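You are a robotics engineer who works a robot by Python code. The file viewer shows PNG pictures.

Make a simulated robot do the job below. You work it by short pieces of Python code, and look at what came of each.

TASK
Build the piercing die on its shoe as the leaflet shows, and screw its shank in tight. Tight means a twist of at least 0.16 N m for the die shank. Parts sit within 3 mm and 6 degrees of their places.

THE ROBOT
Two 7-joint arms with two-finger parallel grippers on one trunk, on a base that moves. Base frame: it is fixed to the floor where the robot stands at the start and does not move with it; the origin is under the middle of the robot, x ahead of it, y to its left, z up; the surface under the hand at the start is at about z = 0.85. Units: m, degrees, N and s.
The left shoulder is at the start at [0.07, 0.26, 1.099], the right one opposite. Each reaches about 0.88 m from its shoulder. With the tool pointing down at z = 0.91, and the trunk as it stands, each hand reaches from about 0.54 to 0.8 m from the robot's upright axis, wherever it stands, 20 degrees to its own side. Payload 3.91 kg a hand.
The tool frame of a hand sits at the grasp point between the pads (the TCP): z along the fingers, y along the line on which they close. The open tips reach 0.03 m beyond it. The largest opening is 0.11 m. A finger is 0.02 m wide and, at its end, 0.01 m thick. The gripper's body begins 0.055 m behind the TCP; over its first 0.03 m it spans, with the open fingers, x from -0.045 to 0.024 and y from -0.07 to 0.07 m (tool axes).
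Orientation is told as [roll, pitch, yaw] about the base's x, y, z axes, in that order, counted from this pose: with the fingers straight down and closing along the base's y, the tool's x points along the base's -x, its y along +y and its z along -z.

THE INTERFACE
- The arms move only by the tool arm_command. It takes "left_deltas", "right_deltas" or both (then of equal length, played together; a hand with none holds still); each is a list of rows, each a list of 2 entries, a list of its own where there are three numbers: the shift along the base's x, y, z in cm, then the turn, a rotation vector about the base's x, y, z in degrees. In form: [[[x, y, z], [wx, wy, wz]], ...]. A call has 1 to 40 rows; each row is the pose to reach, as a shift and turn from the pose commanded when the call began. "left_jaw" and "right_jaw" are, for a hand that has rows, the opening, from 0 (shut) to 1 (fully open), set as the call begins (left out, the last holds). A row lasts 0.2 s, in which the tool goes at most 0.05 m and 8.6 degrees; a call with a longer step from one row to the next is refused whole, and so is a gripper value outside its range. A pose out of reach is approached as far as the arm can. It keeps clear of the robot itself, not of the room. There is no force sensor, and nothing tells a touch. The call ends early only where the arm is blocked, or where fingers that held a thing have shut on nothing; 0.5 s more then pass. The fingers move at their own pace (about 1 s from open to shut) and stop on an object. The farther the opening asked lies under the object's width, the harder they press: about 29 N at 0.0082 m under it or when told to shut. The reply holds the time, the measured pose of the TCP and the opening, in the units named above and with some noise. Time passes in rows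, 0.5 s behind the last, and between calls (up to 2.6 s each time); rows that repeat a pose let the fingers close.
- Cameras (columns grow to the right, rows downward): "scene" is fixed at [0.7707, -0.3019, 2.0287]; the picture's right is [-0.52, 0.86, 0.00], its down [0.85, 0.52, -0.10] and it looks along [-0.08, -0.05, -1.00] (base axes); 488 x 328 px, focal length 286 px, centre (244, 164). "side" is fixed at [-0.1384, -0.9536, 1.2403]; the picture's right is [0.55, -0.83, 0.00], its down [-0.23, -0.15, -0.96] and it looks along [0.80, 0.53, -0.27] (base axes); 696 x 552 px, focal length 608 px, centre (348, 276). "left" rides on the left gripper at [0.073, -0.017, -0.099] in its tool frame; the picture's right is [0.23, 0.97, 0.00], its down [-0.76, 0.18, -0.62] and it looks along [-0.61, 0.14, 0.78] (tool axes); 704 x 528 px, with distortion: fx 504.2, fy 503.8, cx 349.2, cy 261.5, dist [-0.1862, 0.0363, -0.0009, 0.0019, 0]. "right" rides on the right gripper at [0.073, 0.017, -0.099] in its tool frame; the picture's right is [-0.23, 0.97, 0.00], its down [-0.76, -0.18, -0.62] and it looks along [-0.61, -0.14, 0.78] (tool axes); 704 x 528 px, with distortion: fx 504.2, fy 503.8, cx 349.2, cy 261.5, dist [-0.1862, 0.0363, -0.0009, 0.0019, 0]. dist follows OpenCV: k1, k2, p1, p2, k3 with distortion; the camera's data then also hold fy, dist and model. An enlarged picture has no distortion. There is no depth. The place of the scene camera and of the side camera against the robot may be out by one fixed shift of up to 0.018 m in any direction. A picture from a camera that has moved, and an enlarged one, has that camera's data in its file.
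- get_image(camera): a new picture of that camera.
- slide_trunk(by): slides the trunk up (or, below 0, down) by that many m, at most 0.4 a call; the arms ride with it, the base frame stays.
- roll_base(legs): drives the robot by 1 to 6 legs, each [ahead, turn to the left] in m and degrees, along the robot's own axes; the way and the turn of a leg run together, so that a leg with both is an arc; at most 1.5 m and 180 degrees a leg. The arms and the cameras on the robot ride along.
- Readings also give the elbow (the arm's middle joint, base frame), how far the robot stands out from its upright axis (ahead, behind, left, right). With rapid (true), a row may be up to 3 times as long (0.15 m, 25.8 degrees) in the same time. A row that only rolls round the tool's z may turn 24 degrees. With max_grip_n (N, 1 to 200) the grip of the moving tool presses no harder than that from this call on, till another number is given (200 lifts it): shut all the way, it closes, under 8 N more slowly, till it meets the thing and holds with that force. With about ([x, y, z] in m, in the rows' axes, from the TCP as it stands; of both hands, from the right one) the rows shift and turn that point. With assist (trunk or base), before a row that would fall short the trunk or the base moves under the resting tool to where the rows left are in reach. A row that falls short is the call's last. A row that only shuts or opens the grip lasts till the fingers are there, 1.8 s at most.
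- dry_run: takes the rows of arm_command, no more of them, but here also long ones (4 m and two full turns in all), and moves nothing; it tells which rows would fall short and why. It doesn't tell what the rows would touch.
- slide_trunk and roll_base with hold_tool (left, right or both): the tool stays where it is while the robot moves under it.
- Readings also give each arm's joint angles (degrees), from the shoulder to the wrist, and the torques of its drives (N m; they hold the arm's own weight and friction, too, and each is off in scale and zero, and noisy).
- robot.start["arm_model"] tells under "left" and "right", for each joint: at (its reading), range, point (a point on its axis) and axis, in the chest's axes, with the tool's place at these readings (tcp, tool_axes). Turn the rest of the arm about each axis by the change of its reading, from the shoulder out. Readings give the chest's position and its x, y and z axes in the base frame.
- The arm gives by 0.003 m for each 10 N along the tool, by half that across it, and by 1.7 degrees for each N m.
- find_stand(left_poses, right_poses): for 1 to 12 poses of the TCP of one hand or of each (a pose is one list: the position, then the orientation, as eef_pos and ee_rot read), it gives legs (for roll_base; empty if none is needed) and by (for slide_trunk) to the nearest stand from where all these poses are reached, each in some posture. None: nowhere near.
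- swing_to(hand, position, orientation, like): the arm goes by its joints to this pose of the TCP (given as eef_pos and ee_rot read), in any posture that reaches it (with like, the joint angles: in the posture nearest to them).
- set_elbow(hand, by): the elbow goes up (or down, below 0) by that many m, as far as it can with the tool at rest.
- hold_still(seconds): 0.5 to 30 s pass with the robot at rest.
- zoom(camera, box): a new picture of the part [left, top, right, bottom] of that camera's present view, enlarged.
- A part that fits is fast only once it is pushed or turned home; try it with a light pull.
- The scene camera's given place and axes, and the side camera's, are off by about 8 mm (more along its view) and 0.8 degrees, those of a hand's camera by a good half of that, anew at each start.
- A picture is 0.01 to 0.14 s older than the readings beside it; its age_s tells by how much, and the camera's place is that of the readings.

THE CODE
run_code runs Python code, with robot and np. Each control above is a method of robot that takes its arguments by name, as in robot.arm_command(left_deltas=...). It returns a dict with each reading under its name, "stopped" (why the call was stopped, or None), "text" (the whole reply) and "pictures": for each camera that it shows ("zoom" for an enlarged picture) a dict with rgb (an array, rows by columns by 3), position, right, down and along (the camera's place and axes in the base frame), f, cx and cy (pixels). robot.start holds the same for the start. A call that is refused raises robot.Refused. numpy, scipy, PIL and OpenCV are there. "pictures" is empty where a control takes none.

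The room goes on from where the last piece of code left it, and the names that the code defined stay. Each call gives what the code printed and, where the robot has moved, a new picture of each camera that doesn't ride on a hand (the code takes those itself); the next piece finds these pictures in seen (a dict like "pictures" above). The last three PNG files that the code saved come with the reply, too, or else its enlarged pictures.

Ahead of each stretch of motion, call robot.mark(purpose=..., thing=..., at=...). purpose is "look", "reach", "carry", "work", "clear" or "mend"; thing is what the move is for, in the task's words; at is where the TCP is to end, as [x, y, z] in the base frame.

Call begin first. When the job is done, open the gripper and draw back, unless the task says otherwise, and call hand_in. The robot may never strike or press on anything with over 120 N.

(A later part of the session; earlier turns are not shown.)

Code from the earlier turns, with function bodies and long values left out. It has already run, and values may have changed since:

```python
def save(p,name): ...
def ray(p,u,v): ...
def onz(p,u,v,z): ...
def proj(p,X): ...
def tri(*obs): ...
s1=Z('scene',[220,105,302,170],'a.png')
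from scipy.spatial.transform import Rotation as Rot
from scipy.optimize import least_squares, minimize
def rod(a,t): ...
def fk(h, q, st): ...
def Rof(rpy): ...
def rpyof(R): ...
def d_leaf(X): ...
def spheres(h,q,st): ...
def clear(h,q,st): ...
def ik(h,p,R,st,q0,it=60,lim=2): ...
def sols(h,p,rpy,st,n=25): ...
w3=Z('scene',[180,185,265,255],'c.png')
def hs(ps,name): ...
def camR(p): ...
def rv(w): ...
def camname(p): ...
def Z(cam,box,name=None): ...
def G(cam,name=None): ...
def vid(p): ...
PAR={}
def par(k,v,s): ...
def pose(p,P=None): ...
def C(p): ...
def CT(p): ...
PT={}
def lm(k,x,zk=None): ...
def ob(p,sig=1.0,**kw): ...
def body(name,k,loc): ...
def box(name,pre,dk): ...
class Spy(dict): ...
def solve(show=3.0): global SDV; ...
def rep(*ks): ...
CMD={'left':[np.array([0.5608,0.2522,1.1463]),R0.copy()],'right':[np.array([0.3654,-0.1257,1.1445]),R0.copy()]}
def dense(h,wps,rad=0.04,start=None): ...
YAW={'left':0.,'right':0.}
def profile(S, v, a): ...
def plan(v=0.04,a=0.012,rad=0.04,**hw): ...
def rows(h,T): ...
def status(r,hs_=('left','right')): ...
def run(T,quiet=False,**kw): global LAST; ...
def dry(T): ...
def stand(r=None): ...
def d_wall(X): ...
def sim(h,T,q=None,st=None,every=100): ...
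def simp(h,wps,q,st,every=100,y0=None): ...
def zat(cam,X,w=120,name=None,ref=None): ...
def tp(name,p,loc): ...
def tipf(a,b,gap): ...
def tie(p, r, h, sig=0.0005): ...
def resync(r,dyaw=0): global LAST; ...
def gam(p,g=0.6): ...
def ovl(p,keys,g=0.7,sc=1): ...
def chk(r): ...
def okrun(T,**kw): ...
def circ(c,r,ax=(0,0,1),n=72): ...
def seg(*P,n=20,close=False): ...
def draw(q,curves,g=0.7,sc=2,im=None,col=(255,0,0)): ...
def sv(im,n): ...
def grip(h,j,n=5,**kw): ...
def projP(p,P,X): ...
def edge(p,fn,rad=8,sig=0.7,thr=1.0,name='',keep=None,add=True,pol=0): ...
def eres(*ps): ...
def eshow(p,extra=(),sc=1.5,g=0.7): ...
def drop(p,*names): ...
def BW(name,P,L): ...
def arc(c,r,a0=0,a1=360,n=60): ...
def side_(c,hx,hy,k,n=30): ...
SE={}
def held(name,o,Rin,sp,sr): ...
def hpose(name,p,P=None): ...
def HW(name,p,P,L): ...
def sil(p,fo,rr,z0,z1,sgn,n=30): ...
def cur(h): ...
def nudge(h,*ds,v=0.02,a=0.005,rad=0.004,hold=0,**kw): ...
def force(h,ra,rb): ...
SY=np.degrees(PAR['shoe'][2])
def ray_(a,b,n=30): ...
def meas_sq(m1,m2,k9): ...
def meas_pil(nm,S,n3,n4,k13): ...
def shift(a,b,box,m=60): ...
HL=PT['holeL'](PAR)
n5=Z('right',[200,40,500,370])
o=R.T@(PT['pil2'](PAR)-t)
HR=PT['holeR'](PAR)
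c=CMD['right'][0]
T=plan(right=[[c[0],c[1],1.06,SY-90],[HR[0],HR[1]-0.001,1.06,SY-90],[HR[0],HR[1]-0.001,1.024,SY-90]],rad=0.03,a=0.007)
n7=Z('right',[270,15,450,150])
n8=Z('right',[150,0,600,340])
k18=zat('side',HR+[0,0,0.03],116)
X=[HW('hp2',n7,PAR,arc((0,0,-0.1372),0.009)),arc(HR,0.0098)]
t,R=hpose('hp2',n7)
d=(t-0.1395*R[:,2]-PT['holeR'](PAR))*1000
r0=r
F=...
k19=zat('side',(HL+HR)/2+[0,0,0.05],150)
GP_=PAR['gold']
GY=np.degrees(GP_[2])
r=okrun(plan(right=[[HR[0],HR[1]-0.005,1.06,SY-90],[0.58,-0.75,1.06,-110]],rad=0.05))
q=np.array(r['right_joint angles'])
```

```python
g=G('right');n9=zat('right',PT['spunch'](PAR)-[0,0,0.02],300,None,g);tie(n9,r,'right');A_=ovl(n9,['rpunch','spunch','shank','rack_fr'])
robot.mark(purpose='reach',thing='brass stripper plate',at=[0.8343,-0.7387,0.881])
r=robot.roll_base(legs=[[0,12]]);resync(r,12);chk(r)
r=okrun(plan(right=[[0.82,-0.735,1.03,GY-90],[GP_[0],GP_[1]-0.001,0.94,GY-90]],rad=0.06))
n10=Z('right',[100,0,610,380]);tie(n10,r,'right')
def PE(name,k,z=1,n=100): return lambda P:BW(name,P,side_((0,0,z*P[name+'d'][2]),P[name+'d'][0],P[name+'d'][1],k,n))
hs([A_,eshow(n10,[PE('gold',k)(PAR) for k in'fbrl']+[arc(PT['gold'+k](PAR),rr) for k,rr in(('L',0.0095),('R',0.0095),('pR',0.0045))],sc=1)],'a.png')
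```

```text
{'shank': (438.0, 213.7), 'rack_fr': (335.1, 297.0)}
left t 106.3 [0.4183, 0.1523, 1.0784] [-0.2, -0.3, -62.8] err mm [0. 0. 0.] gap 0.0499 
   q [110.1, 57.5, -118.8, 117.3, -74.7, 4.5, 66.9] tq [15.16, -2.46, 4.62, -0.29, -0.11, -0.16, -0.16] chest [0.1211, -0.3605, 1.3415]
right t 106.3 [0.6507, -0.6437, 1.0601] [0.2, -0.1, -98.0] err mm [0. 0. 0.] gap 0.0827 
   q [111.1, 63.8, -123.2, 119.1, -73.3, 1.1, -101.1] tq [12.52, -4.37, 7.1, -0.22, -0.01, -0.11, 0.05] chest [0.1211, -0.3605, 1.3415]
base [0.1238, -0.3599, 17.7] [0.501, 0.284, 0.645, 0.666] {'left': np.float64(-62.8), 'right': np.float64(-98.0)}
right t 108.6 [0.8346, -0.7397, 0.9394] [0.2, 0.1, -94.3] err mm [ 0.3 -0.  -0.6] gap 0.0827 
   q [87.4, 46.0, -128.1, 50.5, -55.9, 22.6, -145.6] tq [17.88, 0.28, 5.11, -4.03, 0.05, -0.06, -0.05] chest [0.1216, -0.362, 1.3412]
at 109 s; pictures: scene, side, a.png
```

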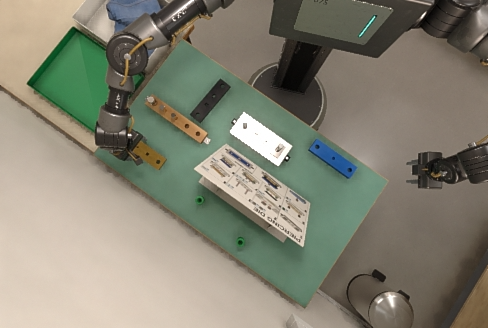

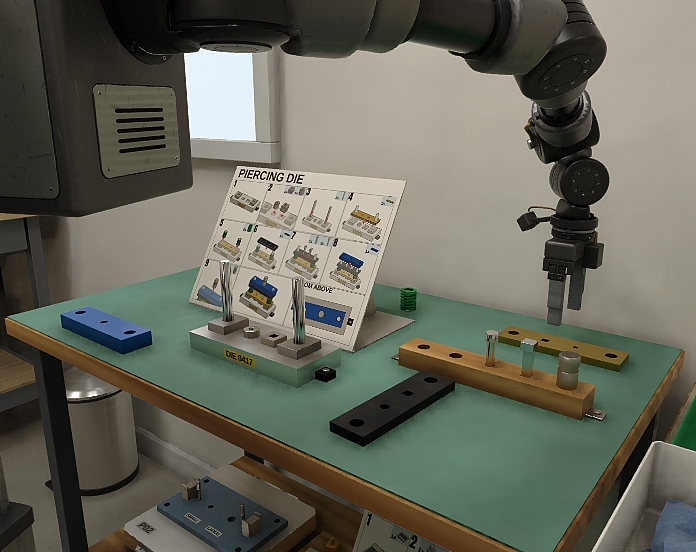

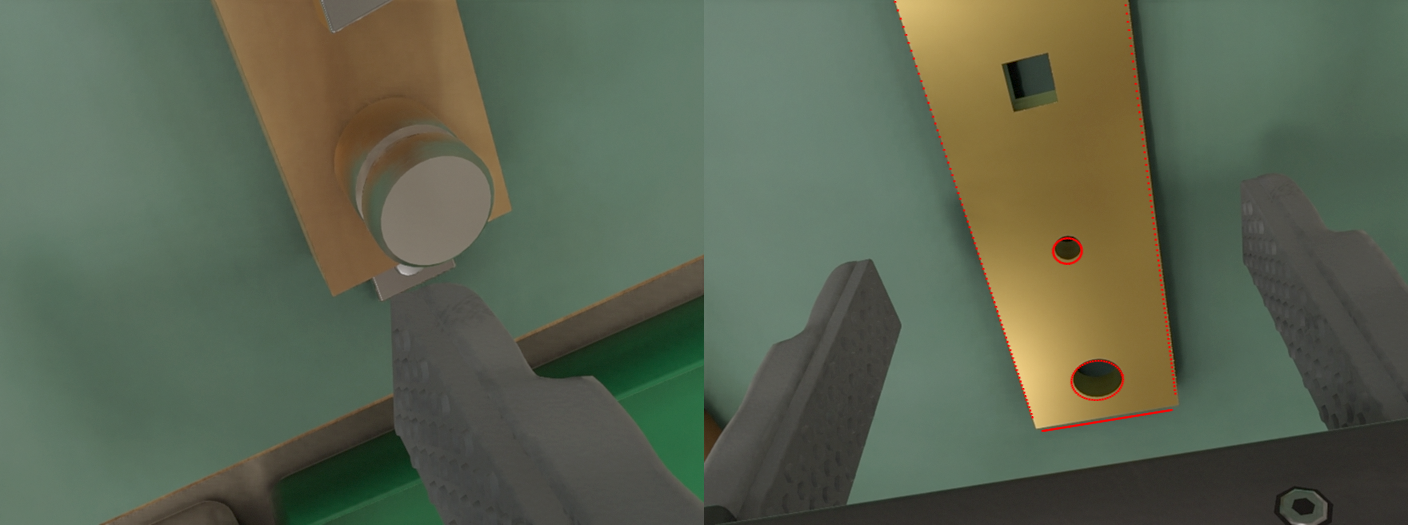

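```python
ob(n9,1.5,shank=(436,210),rack_fr=(333,296))
par('gh',[0.0095,0.0043,0.0063],0.001)
for k in'fbr':edge(n10,PE('gold',k),5,name=k)
edge(n10,lambda P:BW('gold',P,arc((0,-0.08,P['goldd'][2]),P['gh'][0])),4,name='R');edge(n10,lambda P:BW('gold',P,arc((0,-0.025,P['goldd'][2]),P['gh'][1])),4,name='pR')
for k in'fl':edge(n10,lambda P,k=k:BW('gold',P,side_((0,0.025,P['goldd'][2]),P['gh'][2],P['gh'][2],k)),4,name='s'+k)
solve();eres(n10);rep('gold','goldd','gh','zt',vid(n10));t,R=pose(n10)[2];print(t,rpyof(R))
GP_=PAR['gold'];GY=np.degrees(GP_[2]);tgt=np.r_[GP_[:2],PAR['zt'][0]+0.0296+0.002];d=(tgt-t)*1000;print(d)
r=nudge('right',[d[0],d[1],d[2]/2],[d[0],d[1],d[2],0,0,GY-90-rpyof(R)[2]],v=0.02,a=0.007);rg0=r
r=grip('right',0)
n11=Z('right',[100,0,610,380]);tie(n11,r,'right');k20=zat('side',tgt,150);print(pose(n11)[2][0])
hs([eshow(n11,[PE('gold',k)(PAR) for k in'fbrl']+[arc(PT['goldpR'](PAR),0.0043)],sc=1),gam(k20)[:525]],'a.png')
```

```text
rms 0.31
[('f', 77, 0.2), ('b', 71, 0.2), ('r', 100, 0.4), ('R', 60, 0.2), ('pR', 60, 0.2), ('sf', 30, 0.2), ('sl', 30, 0.2)]
gold [ 834.3 -738.4  -75.1] +- [0.3 0.3 1.8]
goldd [ 28.1 100.6  11.3] +- [0.1 0.2 0.4]
gh [9.1 4.1 6.3] +- [0.1 0.1 0.1]
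zt [849.1] +- [0.3]
v_0.8578_-0.6682_1.0368 [-0.5 -0.3  0.7 -0.3 -0.9 -0.5] +- [0.3 0.3 0.3 0.8 0.8 0.8]
[ 0.835  -0.7399  0.9388] [  0.0603   0.0647 -94.2372]
[ -0.6703   1.5253 -58.0965]
right t 110.3 [0.8331, -0.7382, 0.8821] [0.3, 0.1, -94.3] err mm [-0.5 -0.   0.2] gap 0.0827 
   q [78.7, 41.7, -128.2, 41.7, -49.6, 25.6, -145.2] tq [17.81, 1.42, 3.5, -5.48, 0.0, -0.02, -0.04] chest [0.1214, -0.3621, 1.3412]
right t 111.9 [0.833, -0.7384, 0.8817] [0.3, 0.1, -94.3] err mm [-0.6 -0.2 -0.2] gap 0.0557 
   q [78.5, 41.6, -128.3, 41.4, -49.6, 25.8, -145.2] tq [18.33, 0.67, 3.31, -5.95, -0.28, 0.1, -0.07] chest [0.1211, -0.3621, 1.3412]
[ 0.8339 -0.7379  0.882 ]
at 112 s; pictures: scene, side, a.png
```

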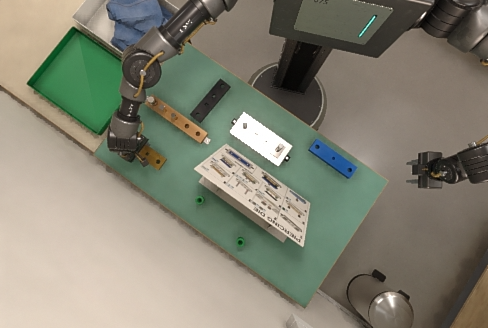

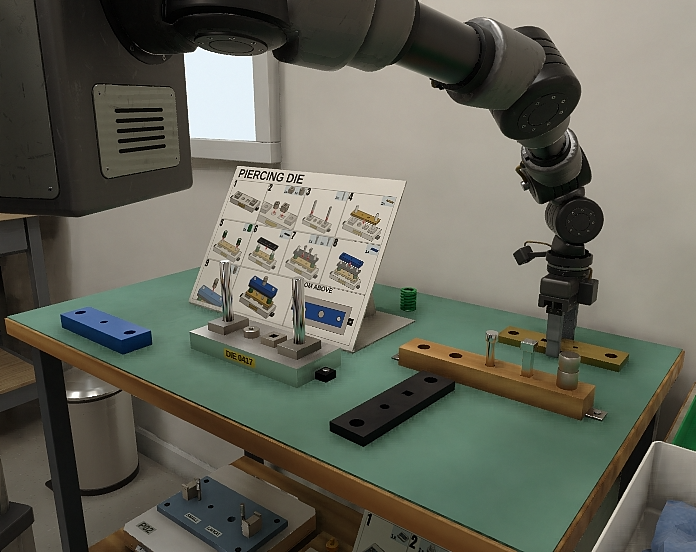

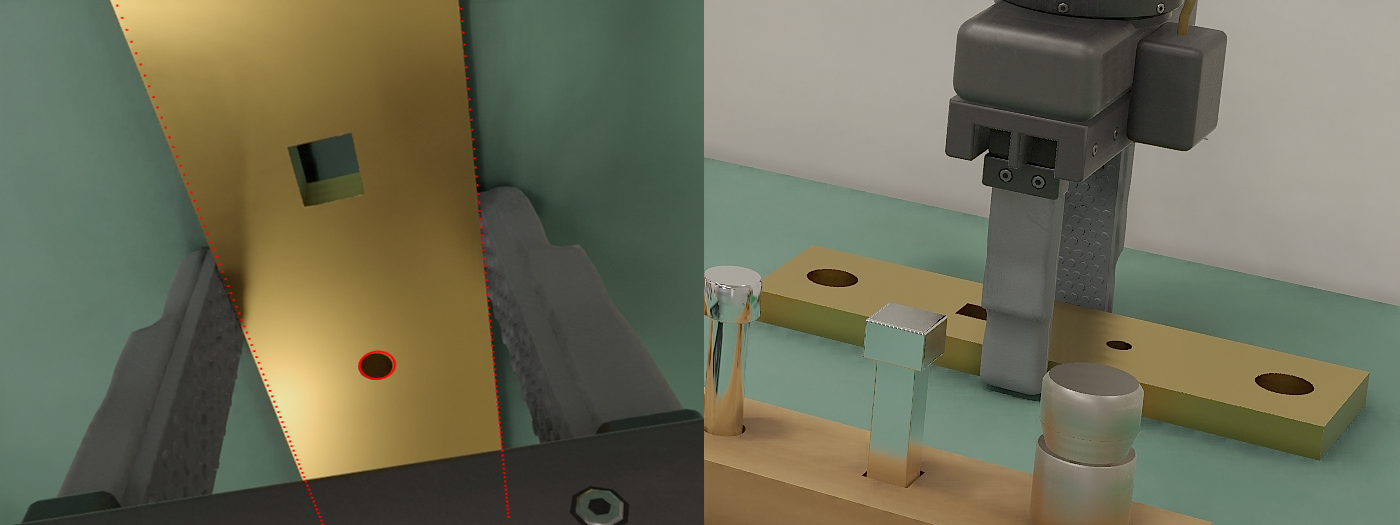

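```python
SH=PAR['shoe'];SY=np.degrees(SH[2])
robot.mark(purpose='carry',thing='brass stripper plate',at=[round(SH[0],4),round(SH[1],4),0.926])
rg0=r
r=nudge('right',[0,0,15],v=0.006,a=0.003);print(force('right',rg0,r))
n12=Z('right',[100,0,610,380]);print(shift(n11,n12,(275,120,375,215),20),shift(n11,n12,(350,340,405,390),20))
k21=zat('side',tgt,150);hs([gam(n12),gam(k21)[:525]],'a.png')
c=CMD['right'][0]
T=plan(right=[[c[0]-0.01,c[1],1.0,GY-90],[0.66,-0.66,1.06,-184],[0.57,-0.47,1.075,-250],[SH[0],SH[1],1.075,SY-270],[SH[0],SH[1],1.038,SY-270]],rad=[0.06,0.1,0.08,0.025],a=0.005,v=0.032);dry(T);sim('right',T['right'])
```

```text
right t 114.0 [0.8334, -0.7387, 0.8965] [0.2, 0.1, -94.3] err mm [-0.2 -0.5 -0.4] gap 0.0557 
   q [81.3, 43.5, -127.8, 45.7, -51.4, 23.7, -144.9] tq [22.99, 1.43, 4.83, -7.03, 0.0, 0.07, -0.03] chest [0.1245, -0.3612, 1.3413]
[-0.9 -0.3 -8.8]
(array([0.35, 0.19]), 0.94) (array([-0.02, -0.01]), 1.0)
39 rows: every row is in reach
  end [  94   17 -104  122  -77   -4  127] margins [69 40 19 10  4 92 27] clear [0.096 0.081] elbow [ 0.65 -0.55  1.36] bad []
at 114 s; pictures: scene, side, a.png
```

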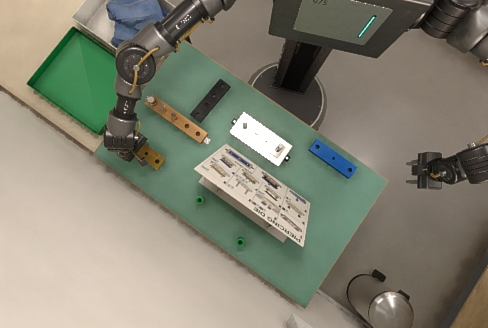

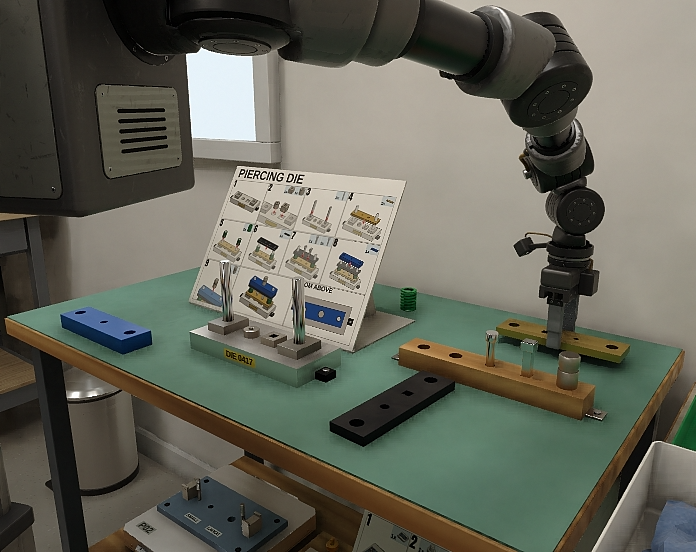

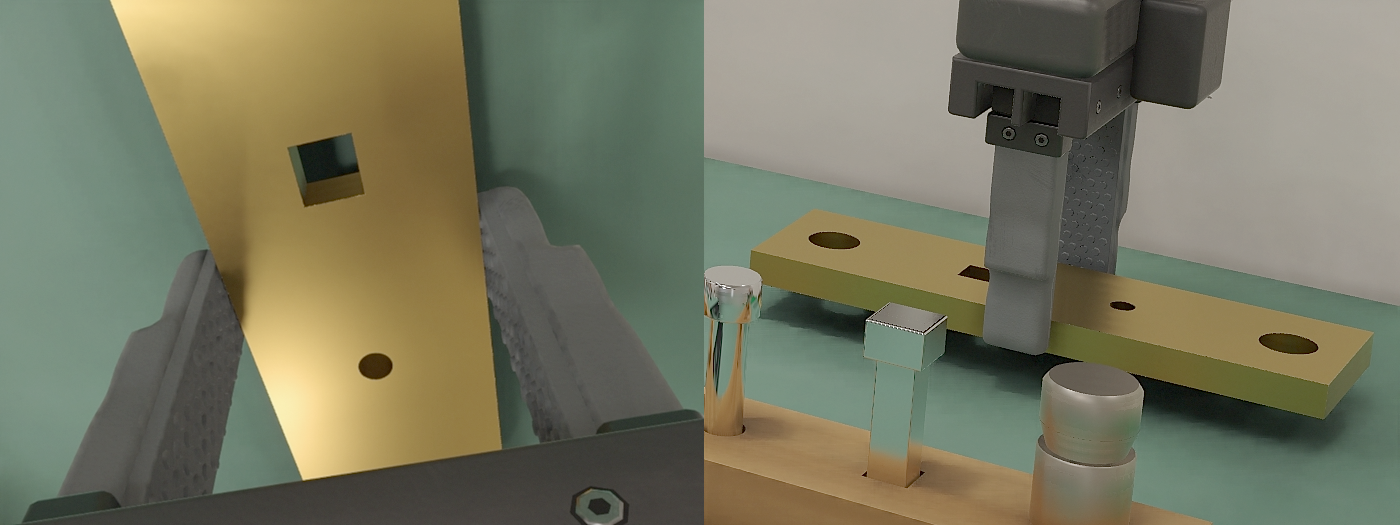

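```python
r=okrun(T)
n13=Z('right',[100,0,610,380]);tie(n13,r,'right');print(shift(n11,n13,(350,340,405,390),20))
t,R=pose(n11)[2];o=R.T@(np.r_[PAR['gold'][:2],PAR['zt'][0]+0.012]-t);o[1]=0;print(o)
held('hg',o,Rof([0,0,-270]).T,[.001,.0003,.001],[.01,.005,.003])
SC0=np.r_[SH[:2],1.0];k22=zat('side',SC0,140);q1_=zat('scene',SC0,82);g=G('right')
X=[HW('hg',n13,PAR,side_((0,0,z),0.028,0.1,k,60)) for k in'fbrl' for z in(0,-0.012)]+[HW('hg',n13,PAR,arc((0,y,0),0.0092)) for y in(-0.08,0.08)]
Y=[arc(np.r_[H[:2],0.995],0.0075) for H in(HL,HR)]
sv(eshow(k22,X+Y,sc=2),'a.png');sv(eshow(q1_,X,sc=2),'b.png');hs([gam(g),eshow(n13,X+[SE['sh'+k](PAR) for k in'fbrl'],sc=1)[:525].tolist() and np.vstack([eshow(n13,X+[SE['sh'+k](PAR) for k in'fbrl'],sc=1),np.zeros((3,704,3),np.uint8)])],'c.png')
```

```text
right t 122.2 [0.5464, -0.3483, 1.0386] [0.2, 0.1, 85.8] err mm [-0.8 -0.4  0.6] gap 0.0557 
   q [98.6, 15.9, -110.6, 122.2, -70.1, -2.3, 126.6] tq [19.56, -0.28, 9.47, -1.02, -0.02, -0.08, -0.07] chest [0.1223, -0.3611, 1.3417]
(array([-0.17,  0.03]), 0.86)
[-0.0005  0.      0.0209]
at 122 s; pictures: scene, side, a.png, b.png, c.png
```

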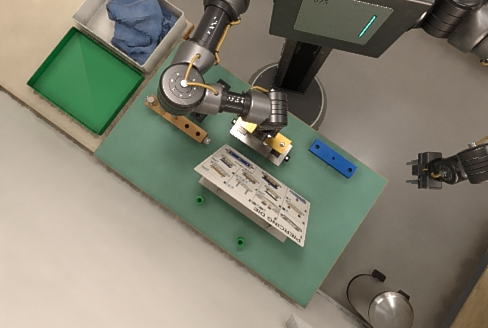

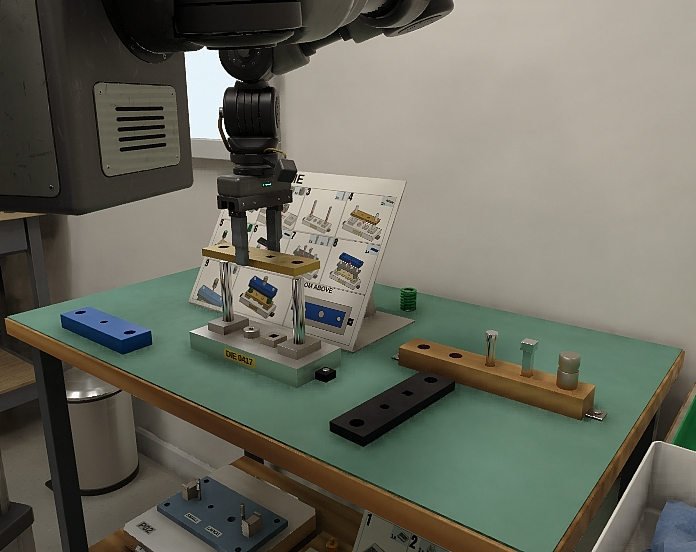

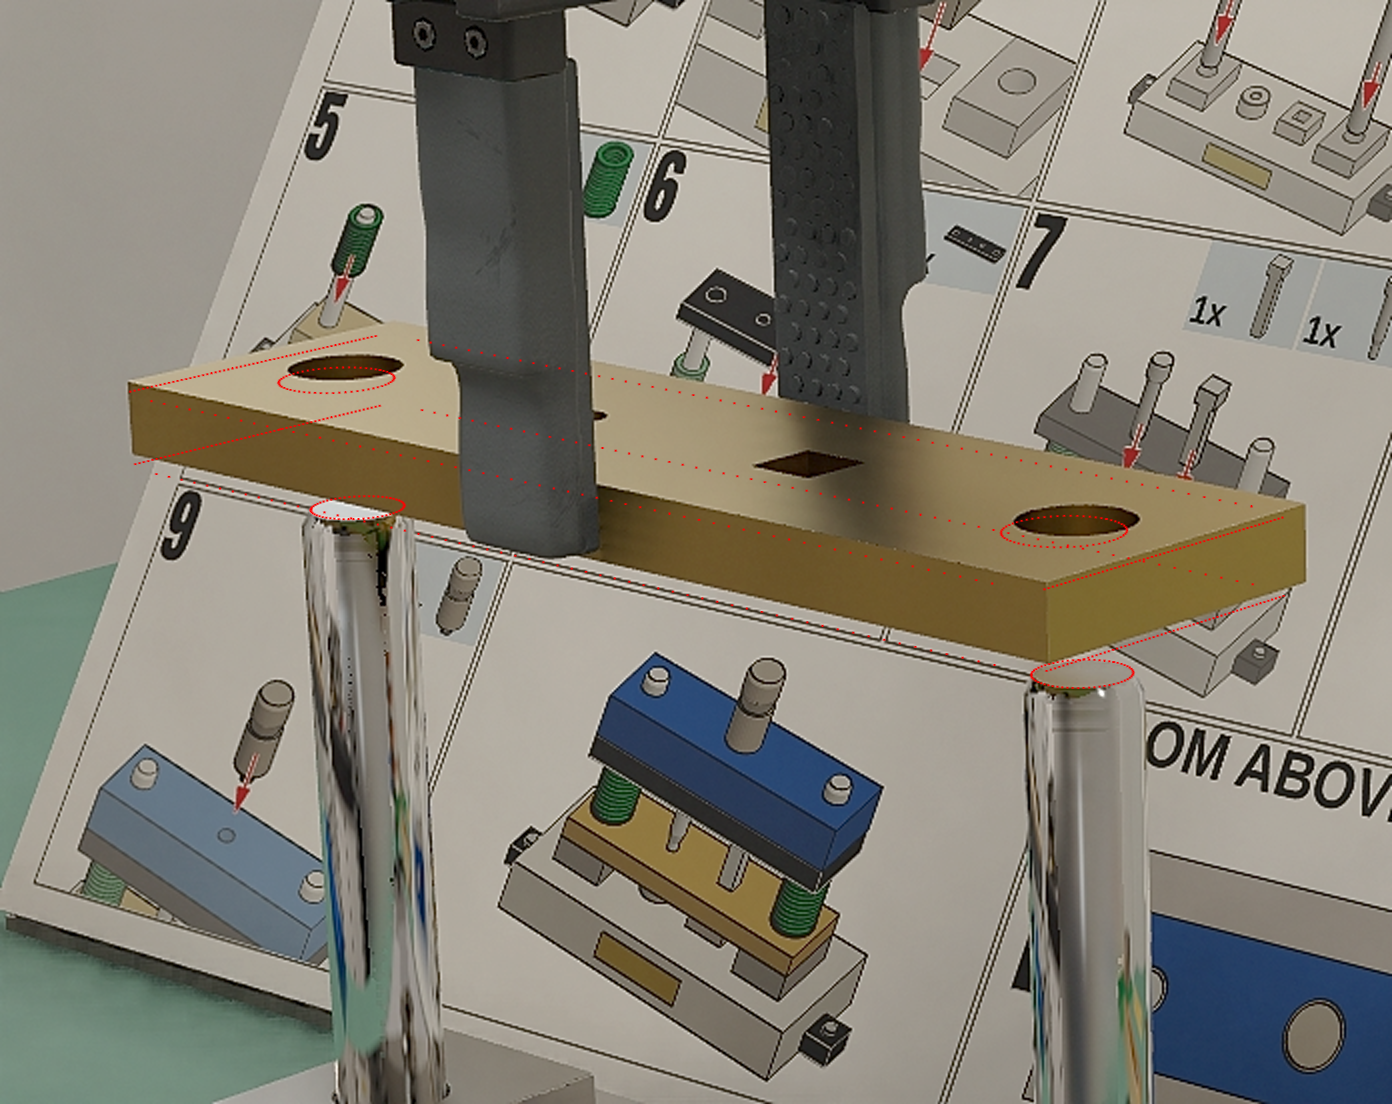

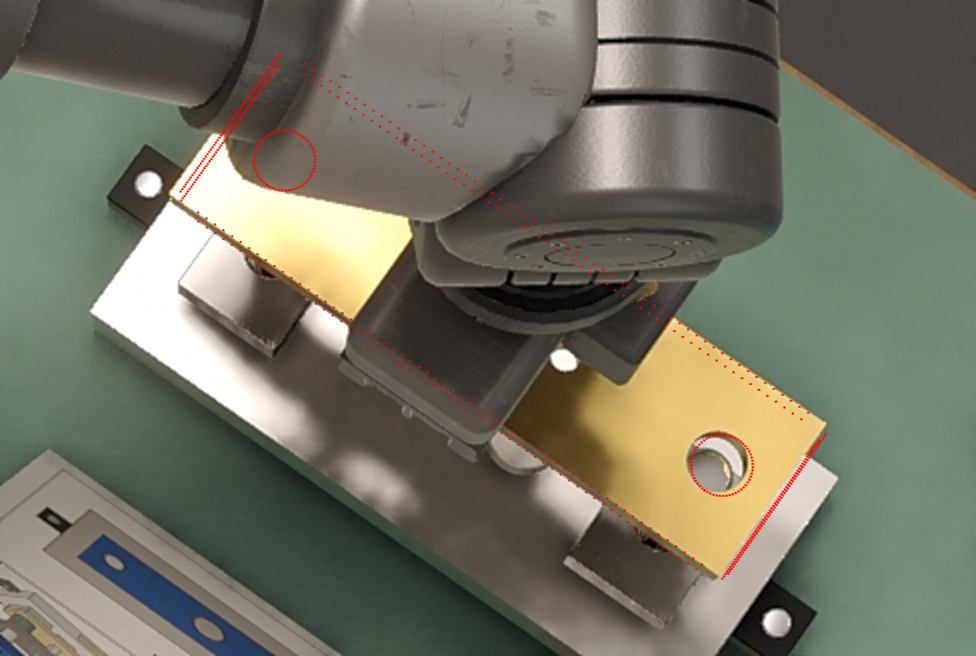

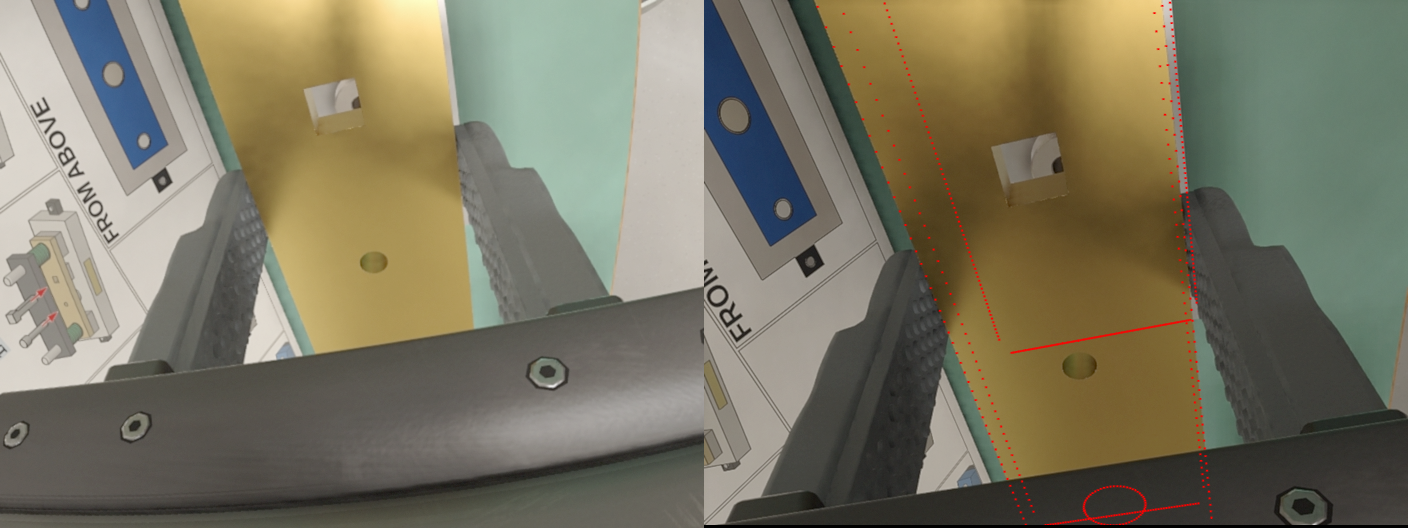

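```python
def hpt(nm,view,k,loc):
    PT[k]=lambda P:HW(nm,view,P,loc(P) if callable(loc) else loc)[0];return k
def hob(p,nm,view,sig,items):
    for loc,uv in items:
        k=hpt(nm,view,'x%d'%len(PT),loc);ob(p,sig,**{k:uv})
hob(k22,'hg',n13,1,[((-.028,-.1,0),(523.5,291)),((.028,-.1,0),(652.5,253)),((-.028,.1,0),(64,190.5)),((-.028,-.1,-.012),(523.5,331.5)),((-.028,.1,-.012),(66.5,226)),((0,.08,0),(172.7,183.5)),((0,-.08,0),(538.2,260.5))])
hob(q1_,'hg',n13,1,[((0,.08,0),(359,230.5)),((-.028,.1,0),(413,211.5))])
hob(n13,'hg',n13,1,[((0,.025,0),(375.5,366))])
solve()
def HE(nm,view,k,z=0,hx=0.028,hy=0.1,c=(0,0),n=100): return lambda P:HW(nm,view,P,side_((c[0],c[1],z),hx,hy,k,n))
def HC(nm,view,y,r,z=0,a0=0,a1=360): return lambda P:HW(nm,view,P,arc((0,y,z),r,a0,a1))
nf=lambda u,v:(u<205)|(u>305)
edge(k22,HE('hg',n13,'f'),2,name='f',keep=nf);edge(k22,HE('hg',n13,'f',-0.012),2,name='f0',keep=nf);edge(k22,HE('hg',n13,'r'),2,name='r');edge(k22,HE('hg',n13,'r',-0.012),2,name='r0')
for y in(-0.08,0.08):edge(k22,HC('hg',n13,y,0.0092),2,name='h')
for k in'fb':edge(n13,HE('hg',n13,k),3,name=k,keep=lambda u,v:v<440)
edge(n13,HC('hg',n13,0.025,0.0041),3,name='rh');edge(n13,SE['shf'],3,name='shf',keep=lambda u,v:v<180)
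edge(q1_,HC('hg',n13,0.08,0.0092),2,name='h');edge(q1_,HE('hg',n13,'f'),2,name='f',keep=lambda u,v:u>345);edge(q1_,HE('hg',n13,'l'),2,name='l')
for k in'fbrl':edge(s1,SE['sh'+k],2,name='sh'+k,sig=1)
solve();eres(k22,n13,q1_,s1);rep('hg',vid(n13),'c_right','c_side')
def plate_off(nm,view,th,ztop=0.995):
    t,R=hpose(nm,view);b=t-th*R[:,2];d=(b-np.r_[PAR['shoe'][:2],ztop])*1000;e=np.degrees(Rot.from_matrix(R@rod([0,0,1],-PAR['shoe'][2])).as_rotvec())
    print('offset',d,'rot',e);return d,e
d,e=plate_off('hg',n13,0.012)
for H,uv in((PT['holeL'](PAR),(178.3,254)),(PT['holeR'](PAR),(541.8,337))):print(proj(C(k22),np.r_[H[:2],0.995]),uv)
sv(eshow(q1_,[arc(np.r_[PT['holeL'](PAR)[:2],0.995],0.0075)],sc=6)[1200:1600,1950:2350],'a.png')
```

```text
rms 0.32
rms 0.29
[('f', 76, 0.3), ('f0', 76, 0.3), ('r', 100, 0.2), ('r0', 99, 0.2), ('h', 60, 0.4), ('h', 60, 0.3), ('f', 57, 0.4), ('b', 56, 0.3), ('rh', 60, 0.4), ('shf', 31, 0.2), ('h', 59, 2.0), ('f', 23, 1.0), ('l', 100, 0.2), ('shf', 100, 0.2), ('shb', 100, 0.5), ('shr', 100, 0.3), ('shl', 100, 0.7)]
hg [ 1.1 -0.  -0.8 -1.5 -3.1 -0.4] +- [0.2 0.1 0.3 3.2 1.1 1.3]
v_0.5241_-0.4180_1.1362 [ 0.4 -0.8  1.   0.1 -0.6  0.4] +- [0.2 0.3 0.2 0.8 0.8 0.8]
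c_right [-3.3  2.1  3.1 -5.6  9.8 -4. ] +- [0.1 0.2 0.3 0.9 0.8 0.6]
c_side [13.4 -2.1  0.8 -2.3 -5.3  0.9] +- [0.6 0.8 0.5 0.8 0.6 0.5]
offset [-0.7014 -0.172  11.3682] rot [0.0925 0.2916 0.0823]
[[178.3516 253.3645]] (178.3, 254)
[[540.7359 336.3521]] (541.8, 337)
at 122 s; pictures: a.png
```

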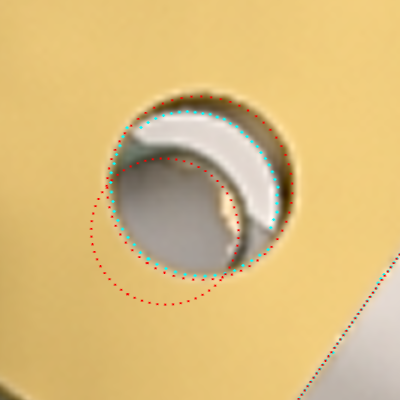

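```python
drop(q1_,'h');solve();d,e=plate_off('hg',n13,0.012)
def corr(h,d,e,arm):
    # arm: from TCP to the measured point (m); returns xy shift (mm) and rpy change
    w=-np.radians(e);s=-np.array(d,float)-np.cross(w,arm)*1000;o=rpyof(rv(w)@CMD[h][1])-rpyof(CMD[h][1]);o=(o+180)%360-180
    return s,o
s,o=corr('right',d,e,[0,0,-0.033]);r0=r
r=nudge('right',[s[0],s[1],-6,*o],[s[0],s[1],s[2]-5,*o],v=0.005,a=0.003);F=force('right',r0,r);print(F)
if F[2]<4:
    r=nudge('right',[0,0,-30],v=0.008,a=0.003);F=force('right',r0,r);print(F)
k23=zat('side',np.r_[SH[:2],0.97],170,'a.png')
```

```text
rms 0.27
offset [-0.7795 -0.1966 11.3924] rot [0.0985 0.283  0.1069]
right t 123.6 [0.5486, -0.3466, 1.0231] [0.3, 0.0, 85.9] err mm [0.8 1.  1.5] gap 0.0557 
   q [96.4, 15.6, -111.6, 120.7, -69.6, -4.3, 125.3] tq [20.54, -0.73, 8.98, 0.31, -0.07, -0.07, -0.03] chest [0.1224, -0.3612, 1.3415]
[ 0.8  0.9 -1.5]
right t 125.6 [0.547, -0.3478, 0.9929] [-0.3, -0.2, 85.3] err mm [-0.8 -0.2  1.3] gap 0.0557 
   q [93.9, 15.0, -114.3, 119.0, -67.7, -8.0, 124.4] tq [19.8, -0.33, 8.88, 1.83, 0.04, -0.07, -0.09] chest [0.1237, -0.3616, 1.3378]
[ 2.2  1.3 -1.7]
at 126 s; pictures: scene, side, a.png
```

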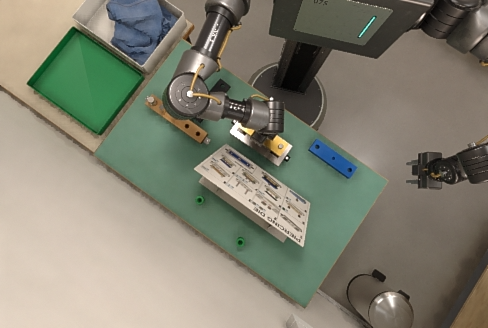

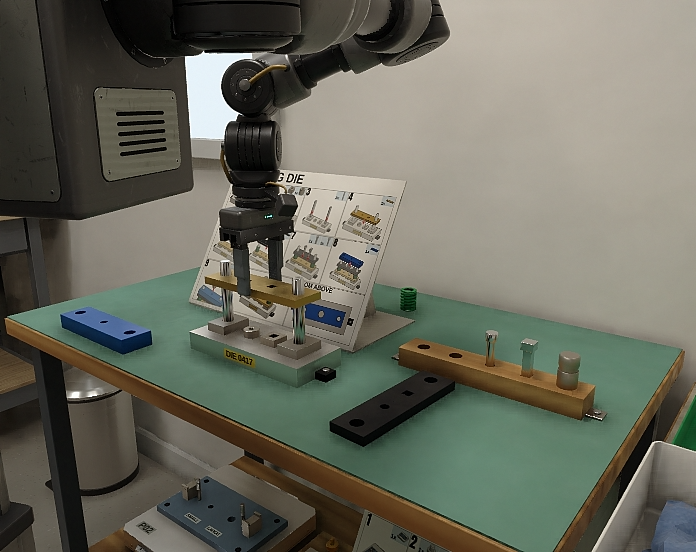

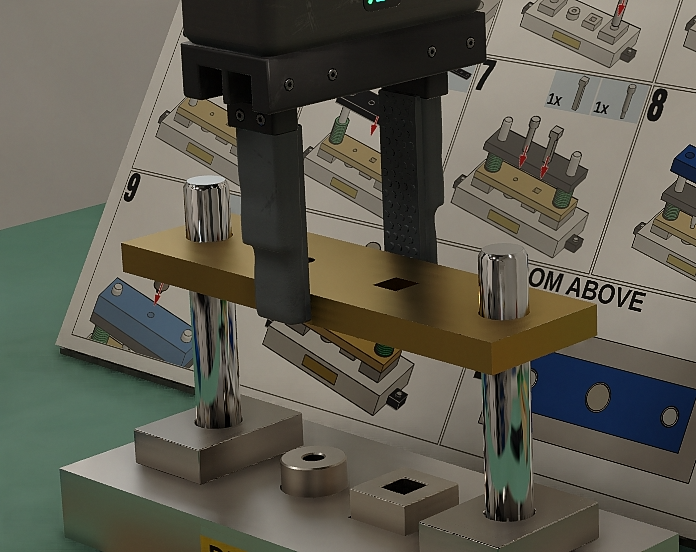

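```python
r=nudge('right',[0,0,-40],v=0.01,a=0.004);F=force('right',r0,r);print(F)
if F[2]<4:
    r=nudge('right',[0,0,-30],v=0.007,a=0.003);F=force('right',r0,r);print(F)
k23=zat('side',np.r_[SH[:2],0.95],170)
def PL(z):return [BW('shoe',PAR,side_((0,0,PAR['hb'][0]+z),0.028,0.1,k,40)) for k in'fr']
sv(eshow(k23,PL(0)+PL(0.012),sc=1.5),'a.png')
```

```text
right t 127.3 [0.5468, -0.3485, 0.951] [-0.2, -0.2, 85.4] err mm [-1.  -0.9 -0.6] gap 0.0557 
   q [88.7, 14.6, -116.3, 115.0, -66.0, -12.4, 120.8] tq [19.85, -0.65, 8.72, 2.0, -0.02, 0.07, 0.1] chest [0.1238, -0.3615, 1.3378]
[ 2.8  1.7 -2.8]
right t 128.9 [0.548, -0.3478, 0.9267] [0.0, -0.3, 85.3] err mm [ 0.2 -0.2  5.1] gap 0.0557 
   q [85.5, 14.4, -117.3, 111.6, -64.6, -14.3, 117.7] tq [15.52, -1.6, 6.0, 2.34, 0.01, -0.22, 0.18] chest [0.1202, -0.362, 1.338]
[3.1 1.2 9.3]
at 129 s; pictures: scene, side, a.png
```

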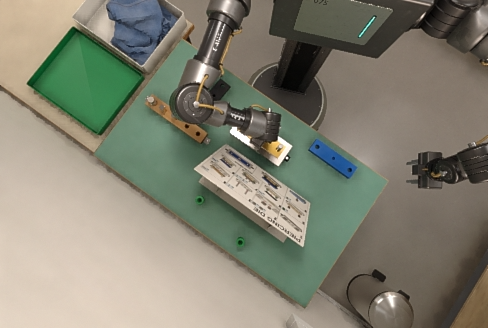

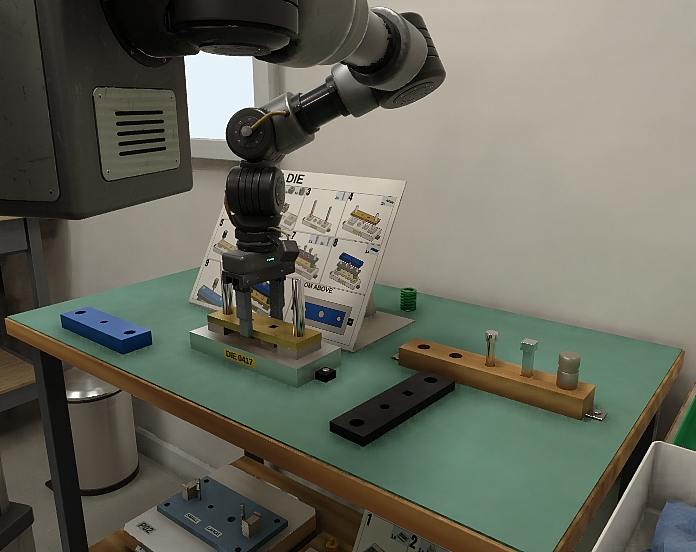

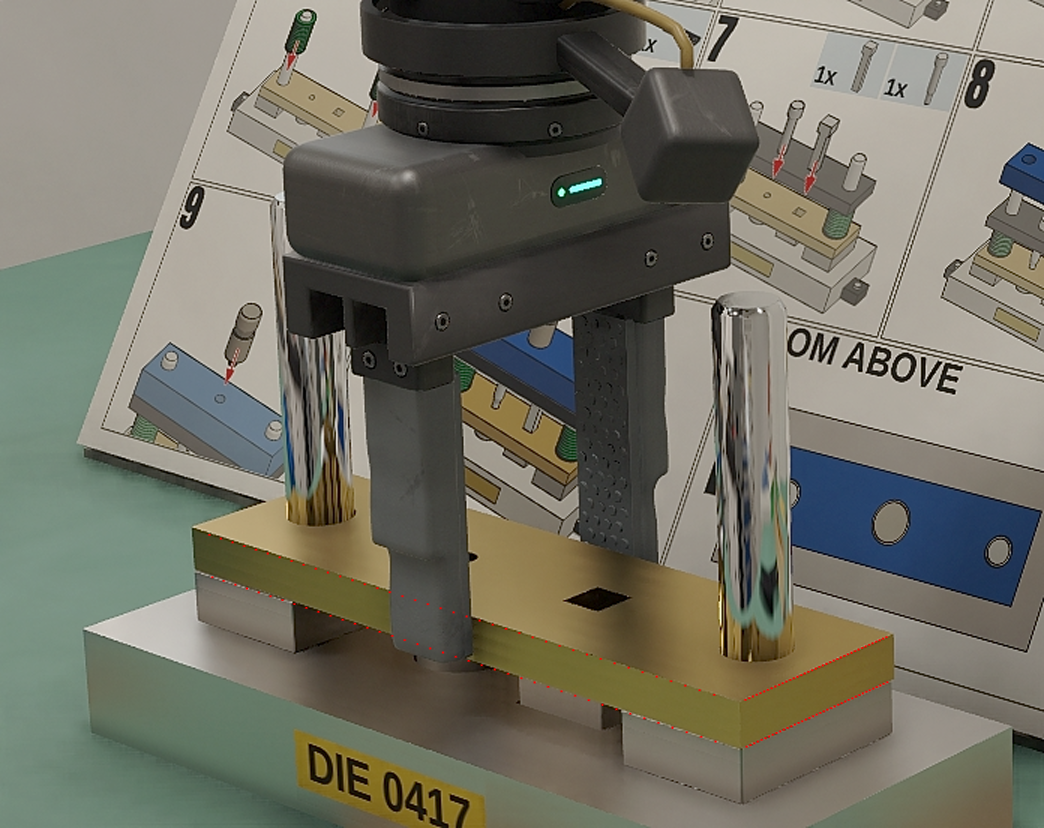

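```python
SP1=PT['sp1'](PAR);SP2=onz(C(w3),327,270,SP1[2]);print(SP1,SP2,PT['TL'](PAR),PT['TR'](PAR),PT['framew'](PAR),PT['frame'](PAR))
LF=dict(BR=np.array([0.634,-0.462,0.85]),BL=np.array([0.666,-0.04,0.85]),TR=PT['TR'](PAR))
def ikj(h,p,R,st,q0,j,val):
    f=lambda q:(lambda o:np.r_[o[0]-p,0.3*Rot.from_matrix(R@o[1].T).as_rotvec(),(q[j]-val)*0.002])(fk(h,q,st))
    s=least_squares(f,q0);return s.x,np.abs(s.fun).max()<1e-3
def table(h,P,yaw,hds,q0,zs=(1.34,)):
  for z in zs:
    for hd in hds:
        st=stand();st[2]=hd;st[3]=z;out=[]
        for j3 in(-100,-115,-130,-145):
            q,ok=ikj(h,np.r_[P[:2],0.902],Rof([0,0,yaw]),st,q0,2,j3);X,rr,_,_=spheres(h,q,st);dl=d_leaf(X)-rr
            out.append(f"{j3}:{dl.min():.3f}#{dl.argmin()}{'' if ok else '!'}")
        print(h,z,hd,out,q.round(),round(clear(h,q,st)[1],3))
table('right',SP1,-30,(35,45,55),[85,50,-125,55,-50,20,-140])
table('right',SP2,-10,(60,70),[85,50,-125,55,-50,20,-140],(1.28,1.34))
table('left',SP2,-20,(-45,-55),[85,50,-125,55,-50,20,140],(1.28,1.34))
```

```text
[ 0.8836 -0.4309  0.8884] [ 0.9407 -0.2095  0.8884] [ 0.8165 -0.0536  1.114 ] [ 0.7842 -0.4729  1.1137] [1.045  0.0175 1.0996] [1.008  0.0207 1.0996]
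right 1.34 35 ['-100:0.034#24', '-115:0.034#24', '-130:0.031#7', '-145:0.023#7'] [  90.   36. -145.   59.  -39.   25. -170.] 0.054
right 1.34 45 ['-100:0.034#24', '-115:0.034#24', '-130:0.034#24', '-145:0.032#7'] [  93.   53. -145.   70.  -40.   18. -171.] 0.054
right 1.34 55 ['-100:0.034#24', '-115:0.034#24', '-130:0.034#24', '-145:0.034#24'] [  96.   71. -145.   77.  -42.   12. -175.] 0.054
right 1.28 60 ['-100:0.041#4', '-115:0.048#5', '-130:0.046#6', '-145:0.043#6'] [  94.   47. -145.   50.  -47.   33. -186.] 0.028
right 1.28 70 ['-100:0.053#4', '-115:0.060#6', '-130:0.058#6', '-145:0.056#6'] [ 100.   66. -145.   59.  -50.   25. -189.] 0.028
right 1.34 60 ['-100:0.044#5!', '-115:0.038#6', '-130:0.041#6', '-145:0.040#6'] [  84.   44. -145.   42.  -39.   36. -182.] 0.028
right 1.34 70 ['-100:0.061#6', '-115:0.059#6', '-130:0.057#6', '-145:0.051#7'] [  87.   62. -145.   54.  -38.   29. -183.] 0.028
left 1.28 -45 ['-100:0.045#5', '-115:0.051#5', '-130:0.051#6', '-145:0.049#6'] [  97.   59. -145.   57.  -48.   28.  122.] 0.021
left 1.28 -55 ['-100:0.053#5', '-115:0.056#6', '-130:0.056#6', '-145:0.056#6'] [ 104.   76. -145.   62.  -54.   21.  116.] 0.021
left 1.34 -45 ['-100:0.054#5', '-115:0.053#6', '-130:0.051#6', '-145:0.049#6'] [  86.   55. -145.   50.  -38.   31.  127.] 0.021
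left 1.34 -55 ['-100:0.060#6', '-115:0.059#6', '-130:0.058#6', '-145:0.058#6'] [  89.   72. -145.   57.  -38.   26.  124.] 0.021
at 129 s; pictures: none, as the robot has not moved
```

```python
table('right',SP1,-274,(30,34,38),[85,50,-125,55,-50,20,100])
robot.mark(purpose='clear',thing='brass stripper plate',at=[0.548,-0.348,1.06])
r=grip('right',0.68,n=1,quiet=True);print(r['right_finger_gap'])
c=cur('right');robot.mark(purpose='reach',thing='first spring',at=[round(SP1[0],4),round(SP1[1],4),0.901])
r=okrun(plan(right=[[c[0],c[1],1.07,SY-270],[0.72,-0.60,1.06,SY-270]],rad=0.035,a=0.01))
r=robot.roll_base(legs=[[0,17]],hold_tool='right');y=YAW['right'];resync(r,17);chk(r)
T=plan(right=[[0.87,-0.58,1.01,SY-270],[SP1[0]+0.01,SP1[1]-0.02,0.97,SY-270],[SP1[0],SP1[1],0.94,SY-270]],rad=0.06);dry(T);sim('right',T['right'],every=2)
```

```text
right 1.34 30 ['-100:0.035#6', '-115:0.033#6', '-130:0.026#7', '-145:0.016#7'] [  87.   27. -145.   50.  -40.   30.   73.] 0.052
right 1.34 34 ['-100:0.039#6', '-115:0.039#6', '-130:0.030#7', '-145:0.021#7'] [  89.   34. -145.   57.  -39.   26.   74.] 0.052
right 1.34 38 ['-100:0.043#6', '-115:0.041#7', '-130:0.033#7', '-145:0.026#7'] [  91.   41. -145.   63.  -39.   23.   74.] 0.052
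0.0747
right t 133.1 [0.7191, -0.6017, 1.0603] [0.0, -0.3, 85.3] err mm [-0.9 -1.7  0.3] gap 0.0747 
   q [106.1, 53.3, -119.4, 103.0, -71.8, 5.8, 70.8] tq [15.34, -3.96, 7.5, -0.7, 0.05, -0.08, 0.06] chest [0.122, -0.3607, 1.3408]
left t 136.6 [0.2584, 0.217, 1.0787] [-0.3, -0.2, -45.9] err mm [0. 0. 0.] gap 0.0499 
   q [109.8, 57.5, -118.4, 117.1, -74.9, 4.5, 66.8] tq [15.54, -2.14, 4.53, -0.24, -0.26, -0.16, -0.12] chest [0.122, -0.3602, 1.3405]
right t 136.6 [0.7194, -0.6017, 1.0597] [0.2, 0.0, 85.6] err mm [0. 0. 0.] gap 0.0747 
   q [114.4, 83.5, -120.5, 115.5, -83.2, -0.2, 70.4] tq [7.68, -7.15, 7.31, -0.66, -0.09, 0.01, 0.0] chest [0.122, -0.3602, 1.3405]
base [0.1239, -0.3613, 35.2] [0.502, 0.284, 0.643, 0.704] {'left': np.float64(-45.9), 'right': np.float64(-274.4)}
11 rows: every row is in reach
    1 [   0.746   -0.598    1.051    0.       0.    -274.388] [ 112.   80. -122.  109.  -80.    0.   67.] [0.084 0.177]
    3 [   0.813   -0.588    1.029    0.       0.    -274.359] [ 106.   71. -124.   91.  -72.    5.   58.] [0.066 0.111]
    5 [   0.872   -0.549    1.001    0.       0.    -274.336] [  99.   59. -125.   72.  -65.   12.   54.] [0.04  0.055]
    7 [   0.888   -0.476    0.976    0.       0.    -274.335] [  93.   48. -123.   63.  -62.   15.   58.] [0.05  0.044]
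    9 [   0.886   -0.435    0.947    0.       0.    -274.335] [  88.   42. -122.   59.  -60.   15.   60.] [0.046 0.049]
  end [  88   42 -122   59  -59   15   61] margins [ 56  64  22  30   2  99 103] clear [0.04  0.044] elbow [ 0.71 -0.55  1.31] bad []
at 137 s; pictures: scene, side
```

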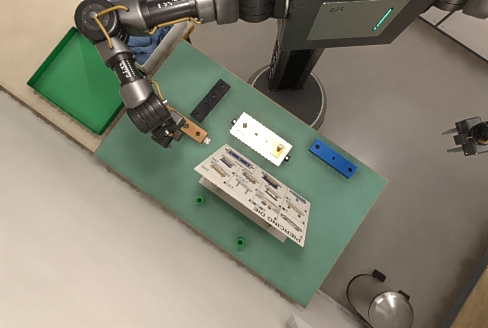

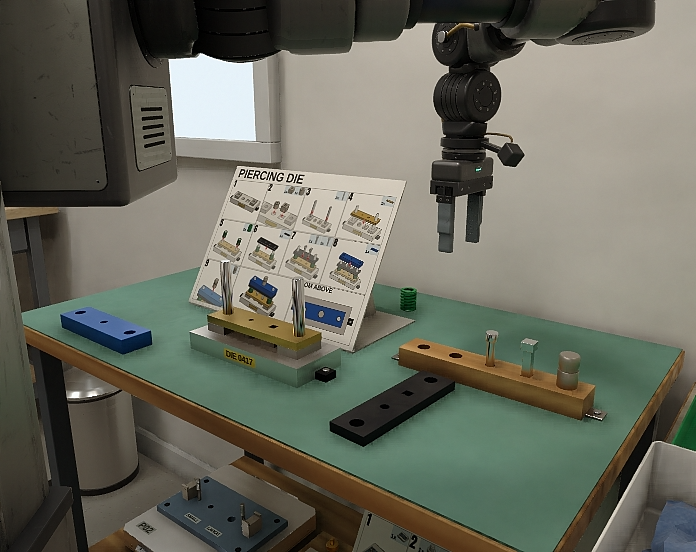

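```python
q2_=zat('scene',np.r_[SH[:2],0.95],82)
r=okrun(T,right_jaw=0.5)
g=G('right');n14=zat('right',SP1-[0,0,0.01],170,None,g);tie(n14,r,'right');SP2=onz(C(w3),327,270,SP1[2]);n15=zat('right',SP2-[0,0,0.015],120,None,g)
print(clear('right',r['right_joint angles'],stand()))
hs([eshow(n14,[arc(SP1,0.016),arc(SP1,0.0095)],sc=1),eshow(n15,[arc(SP2,0.016),arc(SP2-[0,0,0.039],0.016)],sc=1)],'b.png');save(g,'a.png')
sv(eshow(q2_,[arc(np.r_[PT[k](PAR)[:2],0.995],0.0075,n=16) for k in('holeL','holeR')],sc=2),'c.png')
```

```text
right t 139.1 [0.8824, -0.4321, 0.9401] [0.2, 0.0, 85.6] err mm [-1.2 -1.2  0.1] gap 0.0547 
   q [86.7, 41.7, -120.3, 57.9, -60.5, 14.4, 59.9] tq [18.67, 0.04, 5.84, -2.49, -0.02, 0.02, 0.01] chest [0.122, -0.3606, 1.3409]
(np.float64(0.042845986401347215), np.float64(0.05142977670375119))
at 139 s; pictures: scene, side, b.png, a.png, c.png
```

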